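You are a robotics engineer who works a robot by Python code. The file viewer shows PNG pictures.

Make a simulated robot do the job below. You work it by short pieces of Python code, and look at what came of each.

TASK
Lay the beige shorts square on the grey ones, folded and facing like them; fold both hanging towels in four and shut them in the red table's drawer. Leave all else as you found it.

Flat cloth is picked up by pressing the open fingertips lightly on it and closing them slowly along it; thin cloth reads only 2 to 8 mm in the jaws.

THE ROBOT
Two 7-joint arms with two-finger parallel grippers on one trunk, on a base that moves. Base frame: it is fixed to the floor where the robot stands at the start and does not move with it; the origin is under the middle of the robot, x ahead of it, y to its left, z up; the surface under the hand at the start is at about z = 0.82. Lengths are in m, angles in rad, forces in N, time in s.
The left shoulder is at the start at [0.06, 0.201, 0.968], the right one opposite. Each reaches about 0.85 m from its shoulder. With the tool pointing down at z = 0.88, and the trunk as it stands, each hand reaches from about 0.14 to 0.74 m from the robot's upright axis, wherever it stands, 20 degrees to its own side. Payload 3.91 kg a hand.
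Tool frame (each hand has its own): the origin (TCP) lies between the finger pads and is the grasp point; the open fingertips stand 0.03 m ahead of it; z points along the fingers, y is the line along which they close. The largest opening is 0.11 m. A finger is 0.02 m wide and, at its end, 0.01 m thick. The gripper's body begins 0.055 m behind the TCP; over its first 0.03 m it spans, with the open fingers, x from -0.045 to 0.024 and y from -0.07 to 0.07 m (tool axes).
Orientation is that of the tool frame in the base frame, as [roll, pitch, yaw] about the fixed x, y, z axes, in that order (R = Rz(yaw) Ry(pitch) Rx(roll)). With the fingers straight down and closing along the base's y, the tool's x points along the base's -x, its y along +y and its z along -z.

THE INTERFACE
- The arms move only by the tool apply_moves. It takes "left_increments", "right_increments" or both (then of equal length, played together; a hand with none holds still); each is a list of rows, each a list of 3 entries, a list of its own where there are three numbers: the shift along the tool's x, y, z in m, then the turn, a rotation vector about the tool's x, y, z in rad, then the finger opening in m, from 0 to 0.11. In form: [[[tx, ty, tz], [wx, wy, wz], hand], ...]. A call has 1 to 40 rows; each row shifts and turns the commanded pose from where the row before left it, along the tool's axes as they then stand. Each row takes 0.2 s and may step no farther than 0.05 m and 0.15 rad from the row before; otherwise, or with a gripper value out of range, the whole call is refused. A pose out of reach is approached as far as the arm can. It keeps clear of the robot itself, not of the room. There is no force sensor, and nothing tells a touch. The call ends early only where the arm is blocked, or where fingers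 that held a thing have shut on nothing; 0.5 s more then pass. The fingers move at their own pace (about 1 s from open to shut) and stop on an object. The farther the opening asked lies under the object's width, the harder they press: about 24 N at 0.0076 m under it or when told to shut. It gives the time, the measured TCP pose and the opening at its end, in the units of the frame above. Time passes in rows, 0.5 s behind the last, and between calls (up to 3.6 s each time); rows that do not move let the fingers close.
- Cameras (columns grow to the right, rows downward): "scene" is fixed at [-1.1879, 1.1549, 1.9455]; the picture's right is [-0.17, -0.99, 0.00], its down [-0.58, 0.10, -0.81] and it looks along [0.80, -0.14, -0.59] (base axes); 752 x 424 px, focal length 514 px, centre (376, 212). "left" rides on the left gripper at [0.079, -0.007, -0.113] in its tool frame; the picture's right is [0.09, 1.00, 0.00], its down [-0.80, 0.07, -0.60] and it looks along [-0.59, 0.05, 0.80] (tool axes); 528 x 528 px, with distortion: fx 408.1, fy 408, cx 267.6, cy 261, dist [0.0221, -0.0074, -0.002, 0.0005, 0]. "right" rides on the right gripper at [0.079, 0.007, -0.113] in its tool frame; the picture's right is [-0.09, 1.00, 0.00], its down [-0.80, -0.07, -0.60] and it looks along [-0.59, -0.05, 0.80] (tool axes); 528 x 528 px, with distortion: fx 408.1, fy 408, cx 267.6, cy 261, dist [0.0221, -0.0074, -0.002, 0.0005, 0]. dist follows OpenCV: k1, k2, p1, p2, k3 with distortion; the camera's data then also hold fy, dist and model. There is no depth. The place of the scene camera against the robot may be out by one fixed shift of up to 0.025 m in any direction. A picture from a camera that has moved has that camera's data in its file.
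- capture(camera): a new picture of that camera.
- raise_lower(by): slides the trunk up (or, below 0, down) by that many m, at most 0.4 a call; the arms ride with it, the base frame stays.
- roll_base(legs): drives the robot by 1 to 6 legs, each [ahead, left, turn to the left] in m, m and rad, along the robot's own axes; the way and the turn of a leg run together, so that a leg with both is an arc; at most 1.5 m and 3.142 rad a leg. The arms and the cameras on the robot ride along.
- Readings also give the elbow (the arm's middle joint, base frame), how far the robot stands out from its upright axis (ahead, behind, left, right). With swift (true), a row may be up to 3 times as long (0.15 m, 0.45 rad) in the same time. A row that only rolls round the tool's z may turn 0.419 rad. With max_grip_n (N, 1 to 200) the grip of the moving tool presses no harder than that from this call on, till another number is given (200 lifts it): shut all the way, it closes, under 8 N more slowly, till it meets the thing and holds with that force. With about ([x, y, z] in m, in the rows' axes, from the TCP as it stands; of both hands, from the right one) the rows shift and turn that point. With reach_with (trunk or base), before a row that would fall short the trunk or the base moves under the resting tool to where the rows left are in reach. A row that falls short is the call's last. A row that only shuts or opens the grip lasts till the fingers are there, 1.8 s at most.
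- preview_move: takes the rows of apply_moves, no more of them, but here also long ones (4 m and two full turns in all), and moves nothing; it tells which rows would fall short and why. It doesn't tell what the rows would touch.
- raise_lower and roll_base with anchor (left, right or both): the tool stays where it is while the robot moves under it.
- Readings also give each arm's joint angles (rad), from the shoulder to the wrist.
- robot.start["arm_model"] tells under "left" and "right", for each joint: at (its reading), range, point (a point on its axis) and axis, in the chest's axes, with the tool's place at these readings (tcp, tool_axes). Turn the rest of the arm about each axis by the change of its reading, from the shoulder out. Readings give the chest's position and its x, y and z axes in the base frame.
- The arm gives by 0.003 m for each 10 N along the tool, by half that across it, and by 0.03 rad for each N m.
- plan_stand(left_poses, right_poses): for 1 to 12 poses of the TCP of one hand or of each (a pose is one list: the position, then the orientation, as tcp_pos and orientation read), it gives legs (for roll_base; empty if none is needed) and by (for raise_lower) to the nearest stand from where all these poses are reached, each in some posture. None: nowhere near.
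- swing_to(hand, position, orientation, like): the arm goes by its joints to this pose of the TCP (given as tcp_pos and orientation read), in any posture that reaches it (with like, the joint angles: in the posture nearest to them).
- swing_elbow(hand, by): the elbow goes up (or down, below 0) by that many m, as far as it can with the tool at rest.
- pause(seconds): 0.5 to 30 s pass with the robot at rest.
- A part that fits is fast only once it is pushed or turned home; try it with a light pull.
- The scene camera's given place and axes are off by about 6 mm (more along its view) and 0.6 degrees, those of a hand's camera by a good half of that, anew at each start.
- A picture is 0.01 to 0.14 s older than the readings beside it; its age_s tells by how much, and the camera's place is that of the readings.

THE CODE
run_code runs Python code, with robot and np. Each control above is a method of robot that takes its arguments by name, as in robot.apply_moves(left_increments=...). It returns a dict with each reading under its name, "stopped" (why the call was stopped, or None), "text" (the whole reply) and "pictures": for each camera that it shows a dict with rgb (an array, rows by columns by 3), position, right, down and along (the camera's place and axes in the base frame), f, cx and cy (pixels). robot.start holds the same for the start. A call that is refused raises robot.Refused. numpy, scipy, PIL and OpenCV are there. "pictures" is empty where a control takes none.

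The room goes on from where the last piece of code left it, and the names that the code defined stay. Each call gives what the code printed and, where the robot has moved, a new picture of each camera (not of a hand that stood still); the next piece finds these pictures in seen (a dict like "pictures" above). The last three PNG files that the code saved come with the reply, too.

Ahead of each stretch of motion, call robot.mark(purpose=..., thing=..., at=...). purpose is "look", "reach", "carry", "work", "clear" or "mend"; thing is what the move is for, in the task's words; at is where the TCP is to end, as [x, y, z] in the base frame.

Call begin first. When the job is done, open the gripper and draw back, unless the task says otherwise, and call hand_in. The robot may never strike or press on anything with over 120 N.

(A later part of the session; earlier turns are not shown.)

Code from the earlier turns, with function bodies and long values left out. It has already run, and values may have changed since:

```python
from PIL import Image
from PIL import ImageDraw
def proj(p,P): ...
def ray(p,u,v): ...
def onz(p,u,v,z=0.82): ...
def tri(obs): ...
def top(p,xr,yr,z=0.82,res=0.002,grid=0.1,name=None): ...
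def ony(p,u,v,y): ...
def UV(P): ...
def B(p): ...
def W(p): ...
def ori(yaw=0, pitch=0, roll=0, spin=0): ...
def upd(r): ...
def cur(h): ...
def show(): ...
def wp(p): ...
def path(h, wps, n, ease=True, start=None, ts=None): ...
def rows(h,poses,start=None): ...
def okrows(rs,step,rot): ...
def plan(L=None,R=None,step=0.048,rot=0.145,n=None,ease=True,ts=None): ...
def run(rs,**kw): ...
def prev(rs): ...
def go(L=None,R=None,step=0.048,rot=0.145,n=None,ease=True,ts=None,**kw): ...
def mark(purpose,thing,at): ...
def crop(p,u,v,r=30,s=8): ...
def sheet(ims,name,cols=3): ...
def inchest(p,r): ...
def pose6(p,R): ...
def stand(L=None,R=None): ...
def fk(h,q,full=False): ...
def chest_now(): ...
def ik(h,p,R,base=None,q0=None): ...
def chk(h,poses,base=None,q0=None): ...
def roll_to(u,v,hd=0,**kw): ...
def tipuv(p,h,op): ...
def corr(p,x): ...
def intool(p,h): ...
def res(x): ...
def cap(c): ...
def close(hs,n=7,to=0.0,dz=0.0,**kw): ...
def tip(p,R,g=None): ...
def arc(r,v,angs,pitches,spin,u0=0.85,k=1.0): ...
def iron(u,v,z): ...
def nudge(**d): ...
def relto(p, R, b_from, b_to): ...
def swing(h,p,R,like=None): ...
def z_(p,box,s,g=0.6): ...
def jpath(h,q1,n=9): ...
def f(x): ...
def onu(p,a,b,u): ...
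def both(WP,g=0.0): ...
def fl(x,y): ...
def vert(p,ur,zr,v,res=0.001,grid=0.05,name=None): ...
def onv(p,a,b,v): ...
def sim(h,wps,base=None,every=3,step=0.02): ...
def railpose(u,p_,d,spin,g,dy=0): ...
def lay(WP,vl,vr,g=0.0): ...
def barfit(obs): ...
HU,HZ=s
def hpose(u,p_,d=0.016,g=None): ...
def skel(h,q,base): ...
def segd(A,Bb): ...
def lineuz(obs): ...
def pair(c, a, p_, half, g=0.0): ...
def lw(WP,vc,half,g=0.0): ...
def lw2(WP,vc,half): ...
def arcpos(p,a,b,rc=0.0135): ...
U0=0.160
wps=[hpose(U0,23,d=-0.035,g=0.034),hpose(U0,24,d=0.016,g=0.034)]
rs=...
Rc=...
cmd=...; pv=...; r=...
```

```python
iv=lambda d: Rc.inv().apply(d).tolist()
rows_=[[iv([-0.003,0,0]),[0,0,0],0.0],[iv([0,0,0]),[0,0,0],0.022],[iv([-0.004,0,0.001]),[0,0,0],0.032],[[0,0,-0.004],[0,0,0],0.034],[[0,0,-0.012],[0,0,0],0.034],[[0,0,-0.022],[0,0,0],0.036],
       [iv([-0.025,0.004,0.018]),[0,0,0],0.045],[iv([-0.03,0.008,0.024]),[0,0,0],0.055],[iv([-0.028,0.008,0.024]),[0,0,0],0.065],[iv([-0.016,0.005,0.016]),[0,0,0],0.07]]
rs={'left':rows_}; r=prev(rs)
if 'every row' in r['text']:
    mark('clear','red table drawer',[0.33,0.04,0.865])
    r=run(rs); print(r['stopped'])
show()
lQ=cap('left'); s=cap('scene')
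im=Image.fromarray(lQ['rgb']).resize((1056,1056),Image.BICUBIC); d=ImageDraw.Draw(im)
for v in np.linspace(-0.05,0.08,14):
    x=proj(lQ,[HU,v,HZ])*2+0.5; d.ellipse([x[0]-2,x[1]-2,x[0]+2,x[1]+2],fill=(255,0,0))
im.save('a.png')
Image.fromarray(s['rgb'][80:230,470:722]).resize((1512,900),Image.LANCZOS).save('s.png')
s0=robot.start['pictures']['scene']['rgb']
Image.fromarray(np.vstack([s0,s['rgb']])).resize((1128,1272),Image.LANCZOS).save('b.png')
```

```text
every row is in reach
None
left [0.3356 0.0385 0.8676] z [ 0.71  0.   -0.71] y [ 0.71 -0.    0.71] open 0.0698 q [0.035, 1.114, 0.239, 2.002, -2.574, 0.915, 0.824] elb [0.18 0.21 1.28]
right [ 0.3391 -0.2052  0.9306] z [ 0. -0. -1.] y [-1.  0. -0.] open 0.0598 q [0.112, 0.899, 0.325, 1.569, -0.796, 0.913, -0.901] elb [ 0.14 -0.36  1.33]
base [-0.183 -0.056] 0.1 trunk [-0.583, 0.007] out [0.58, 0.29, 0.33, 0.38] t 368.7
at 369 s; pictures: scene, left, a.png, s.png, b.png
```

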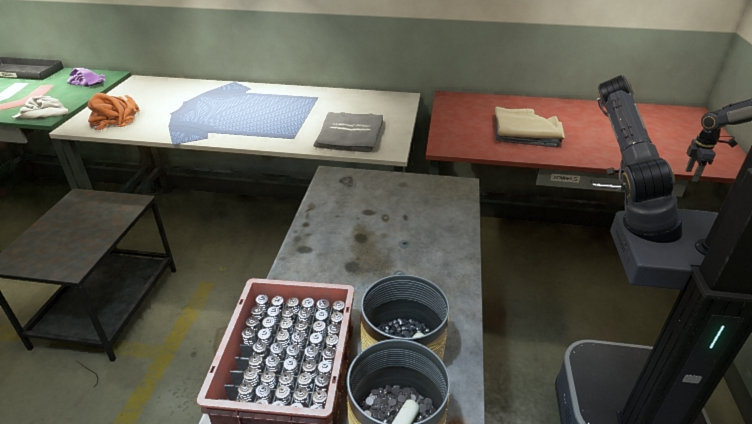

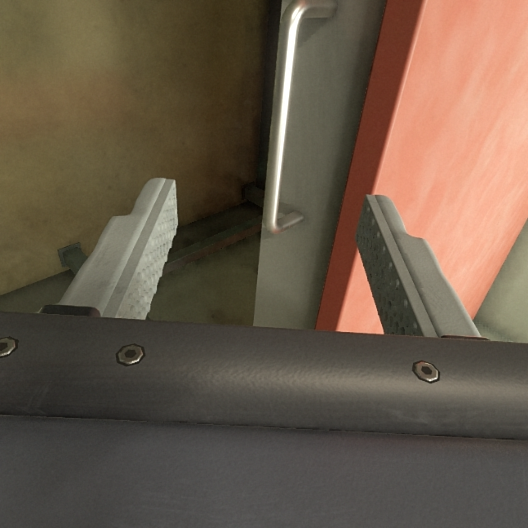

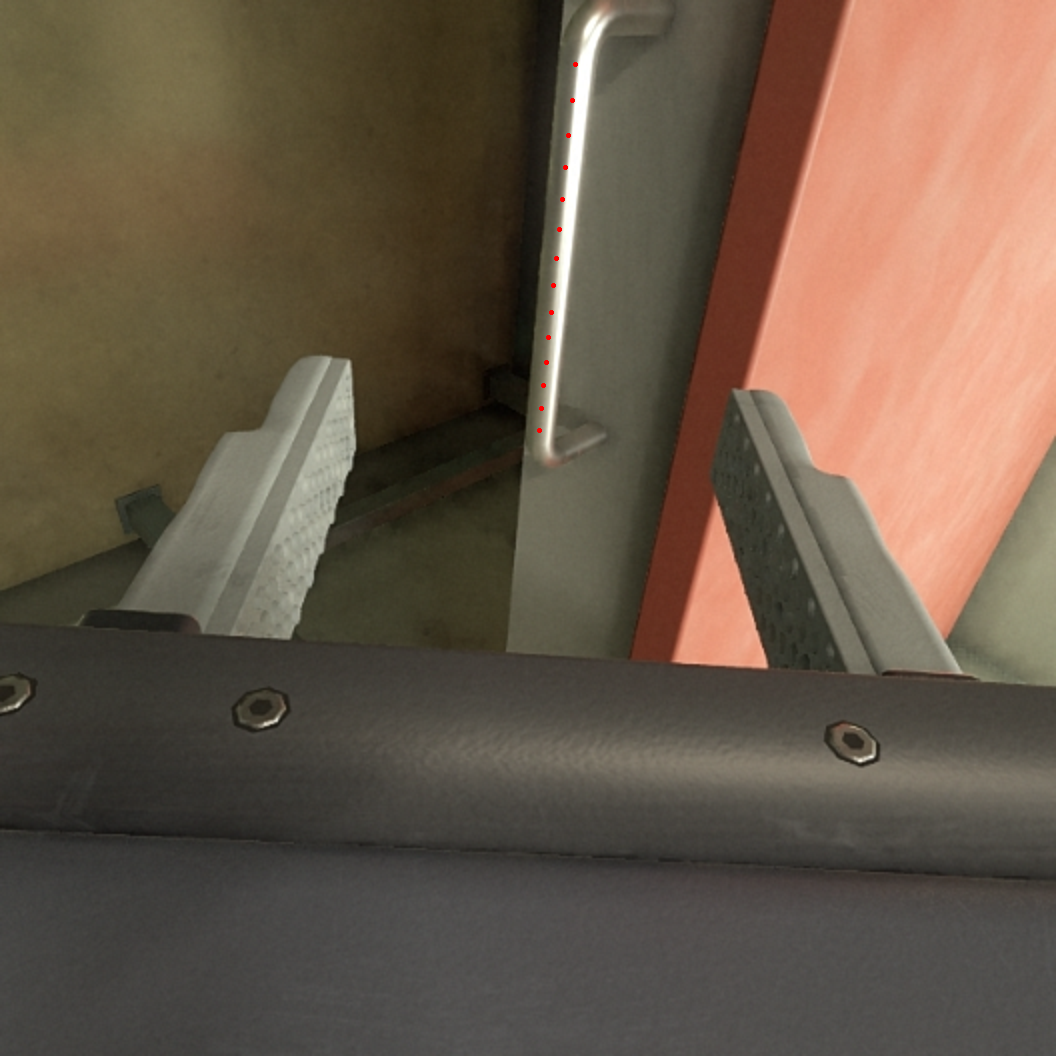

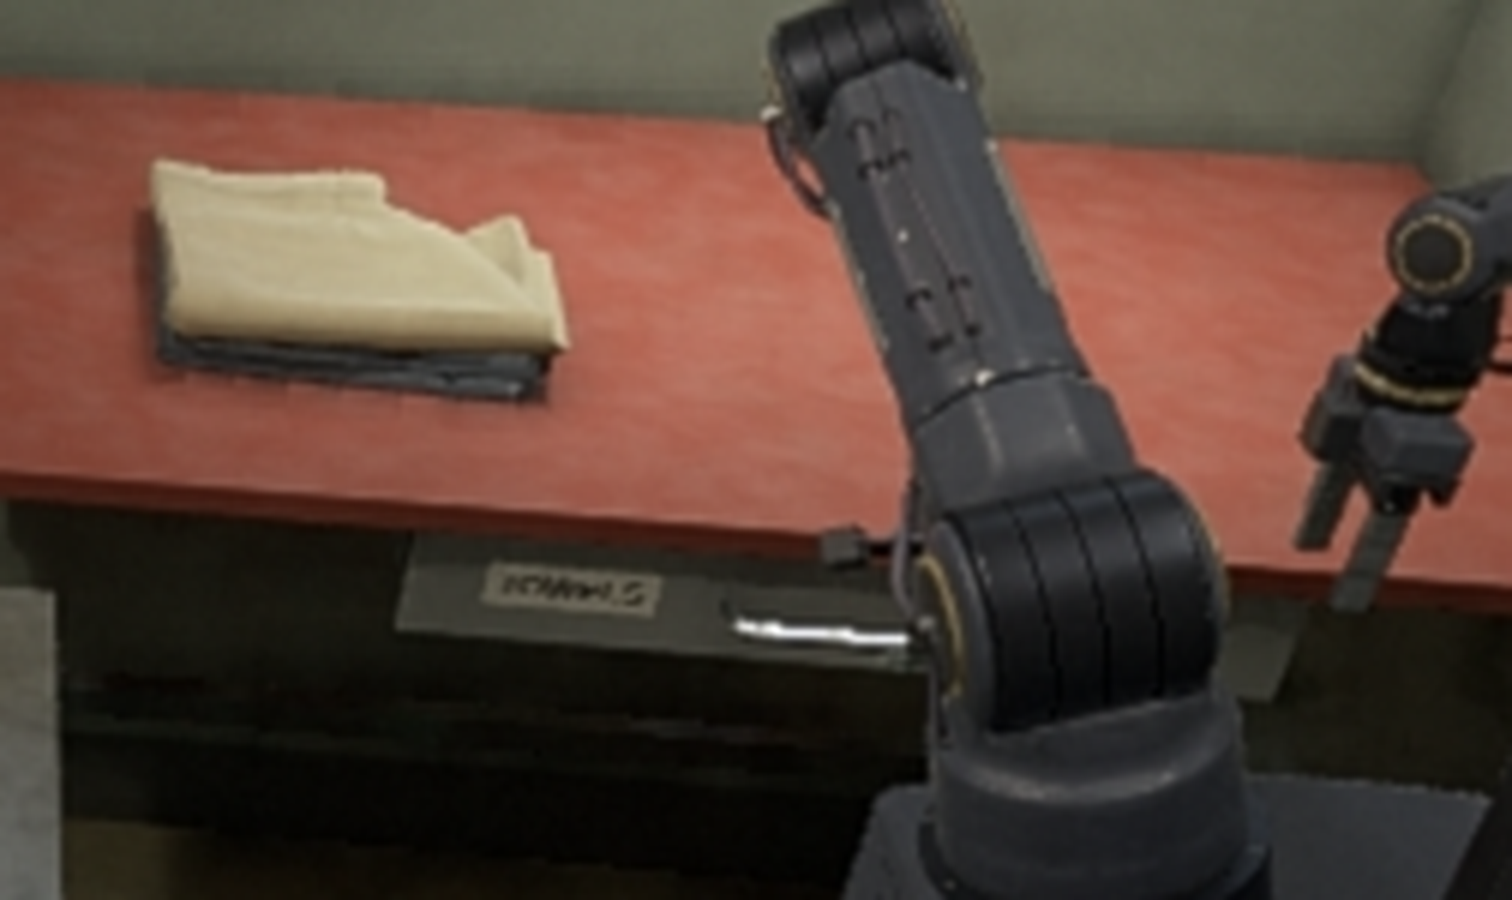

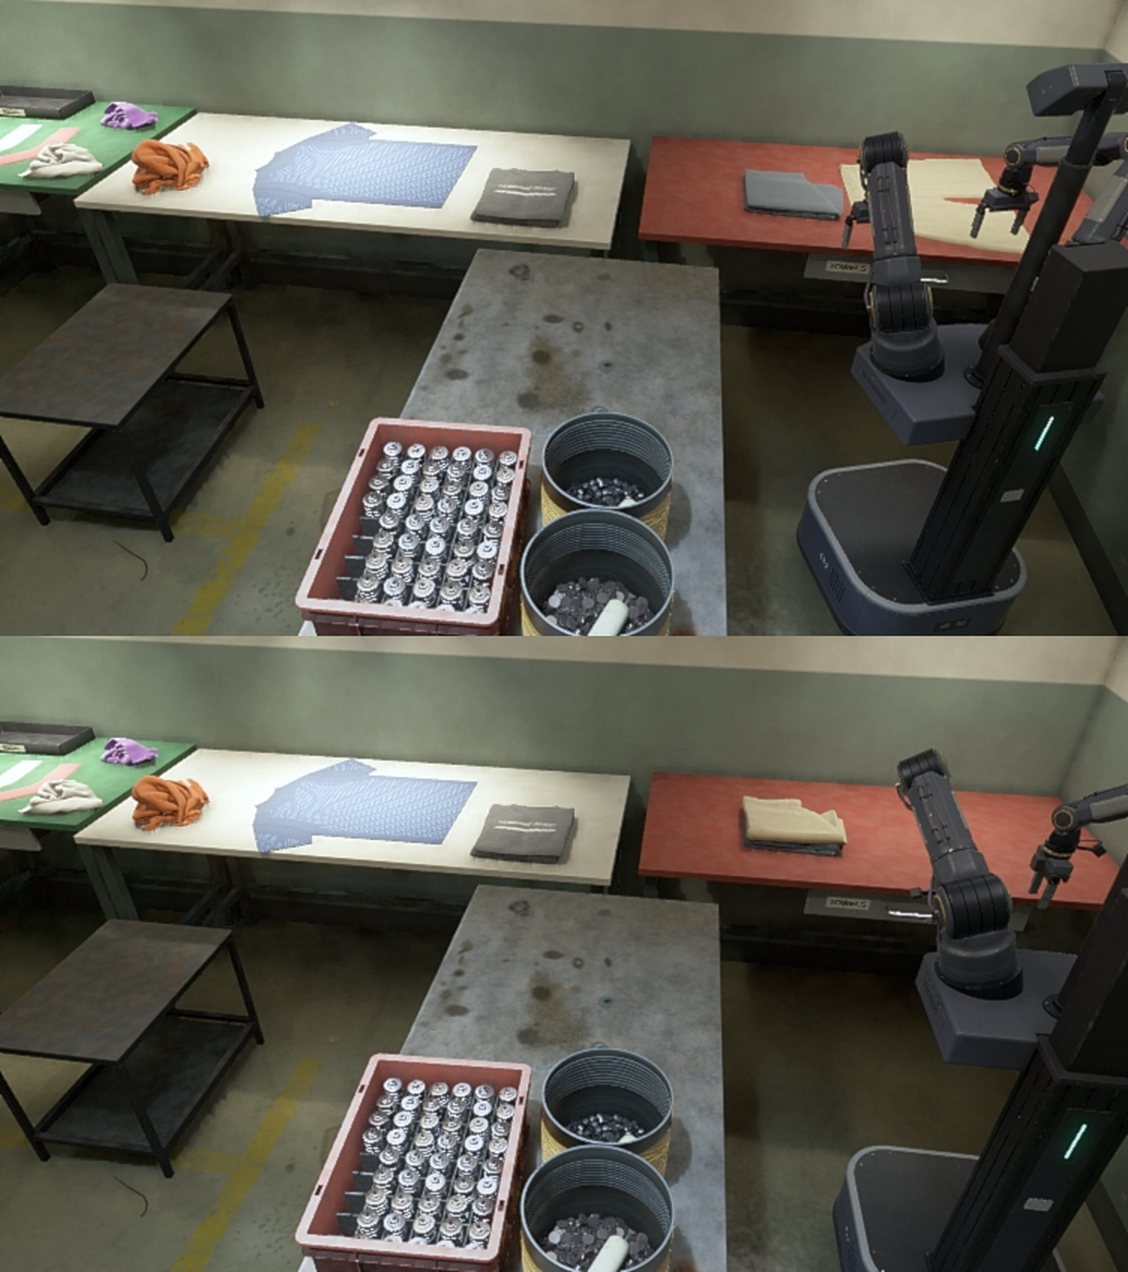

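Request:
hand_in()

```text
Handed in.
```

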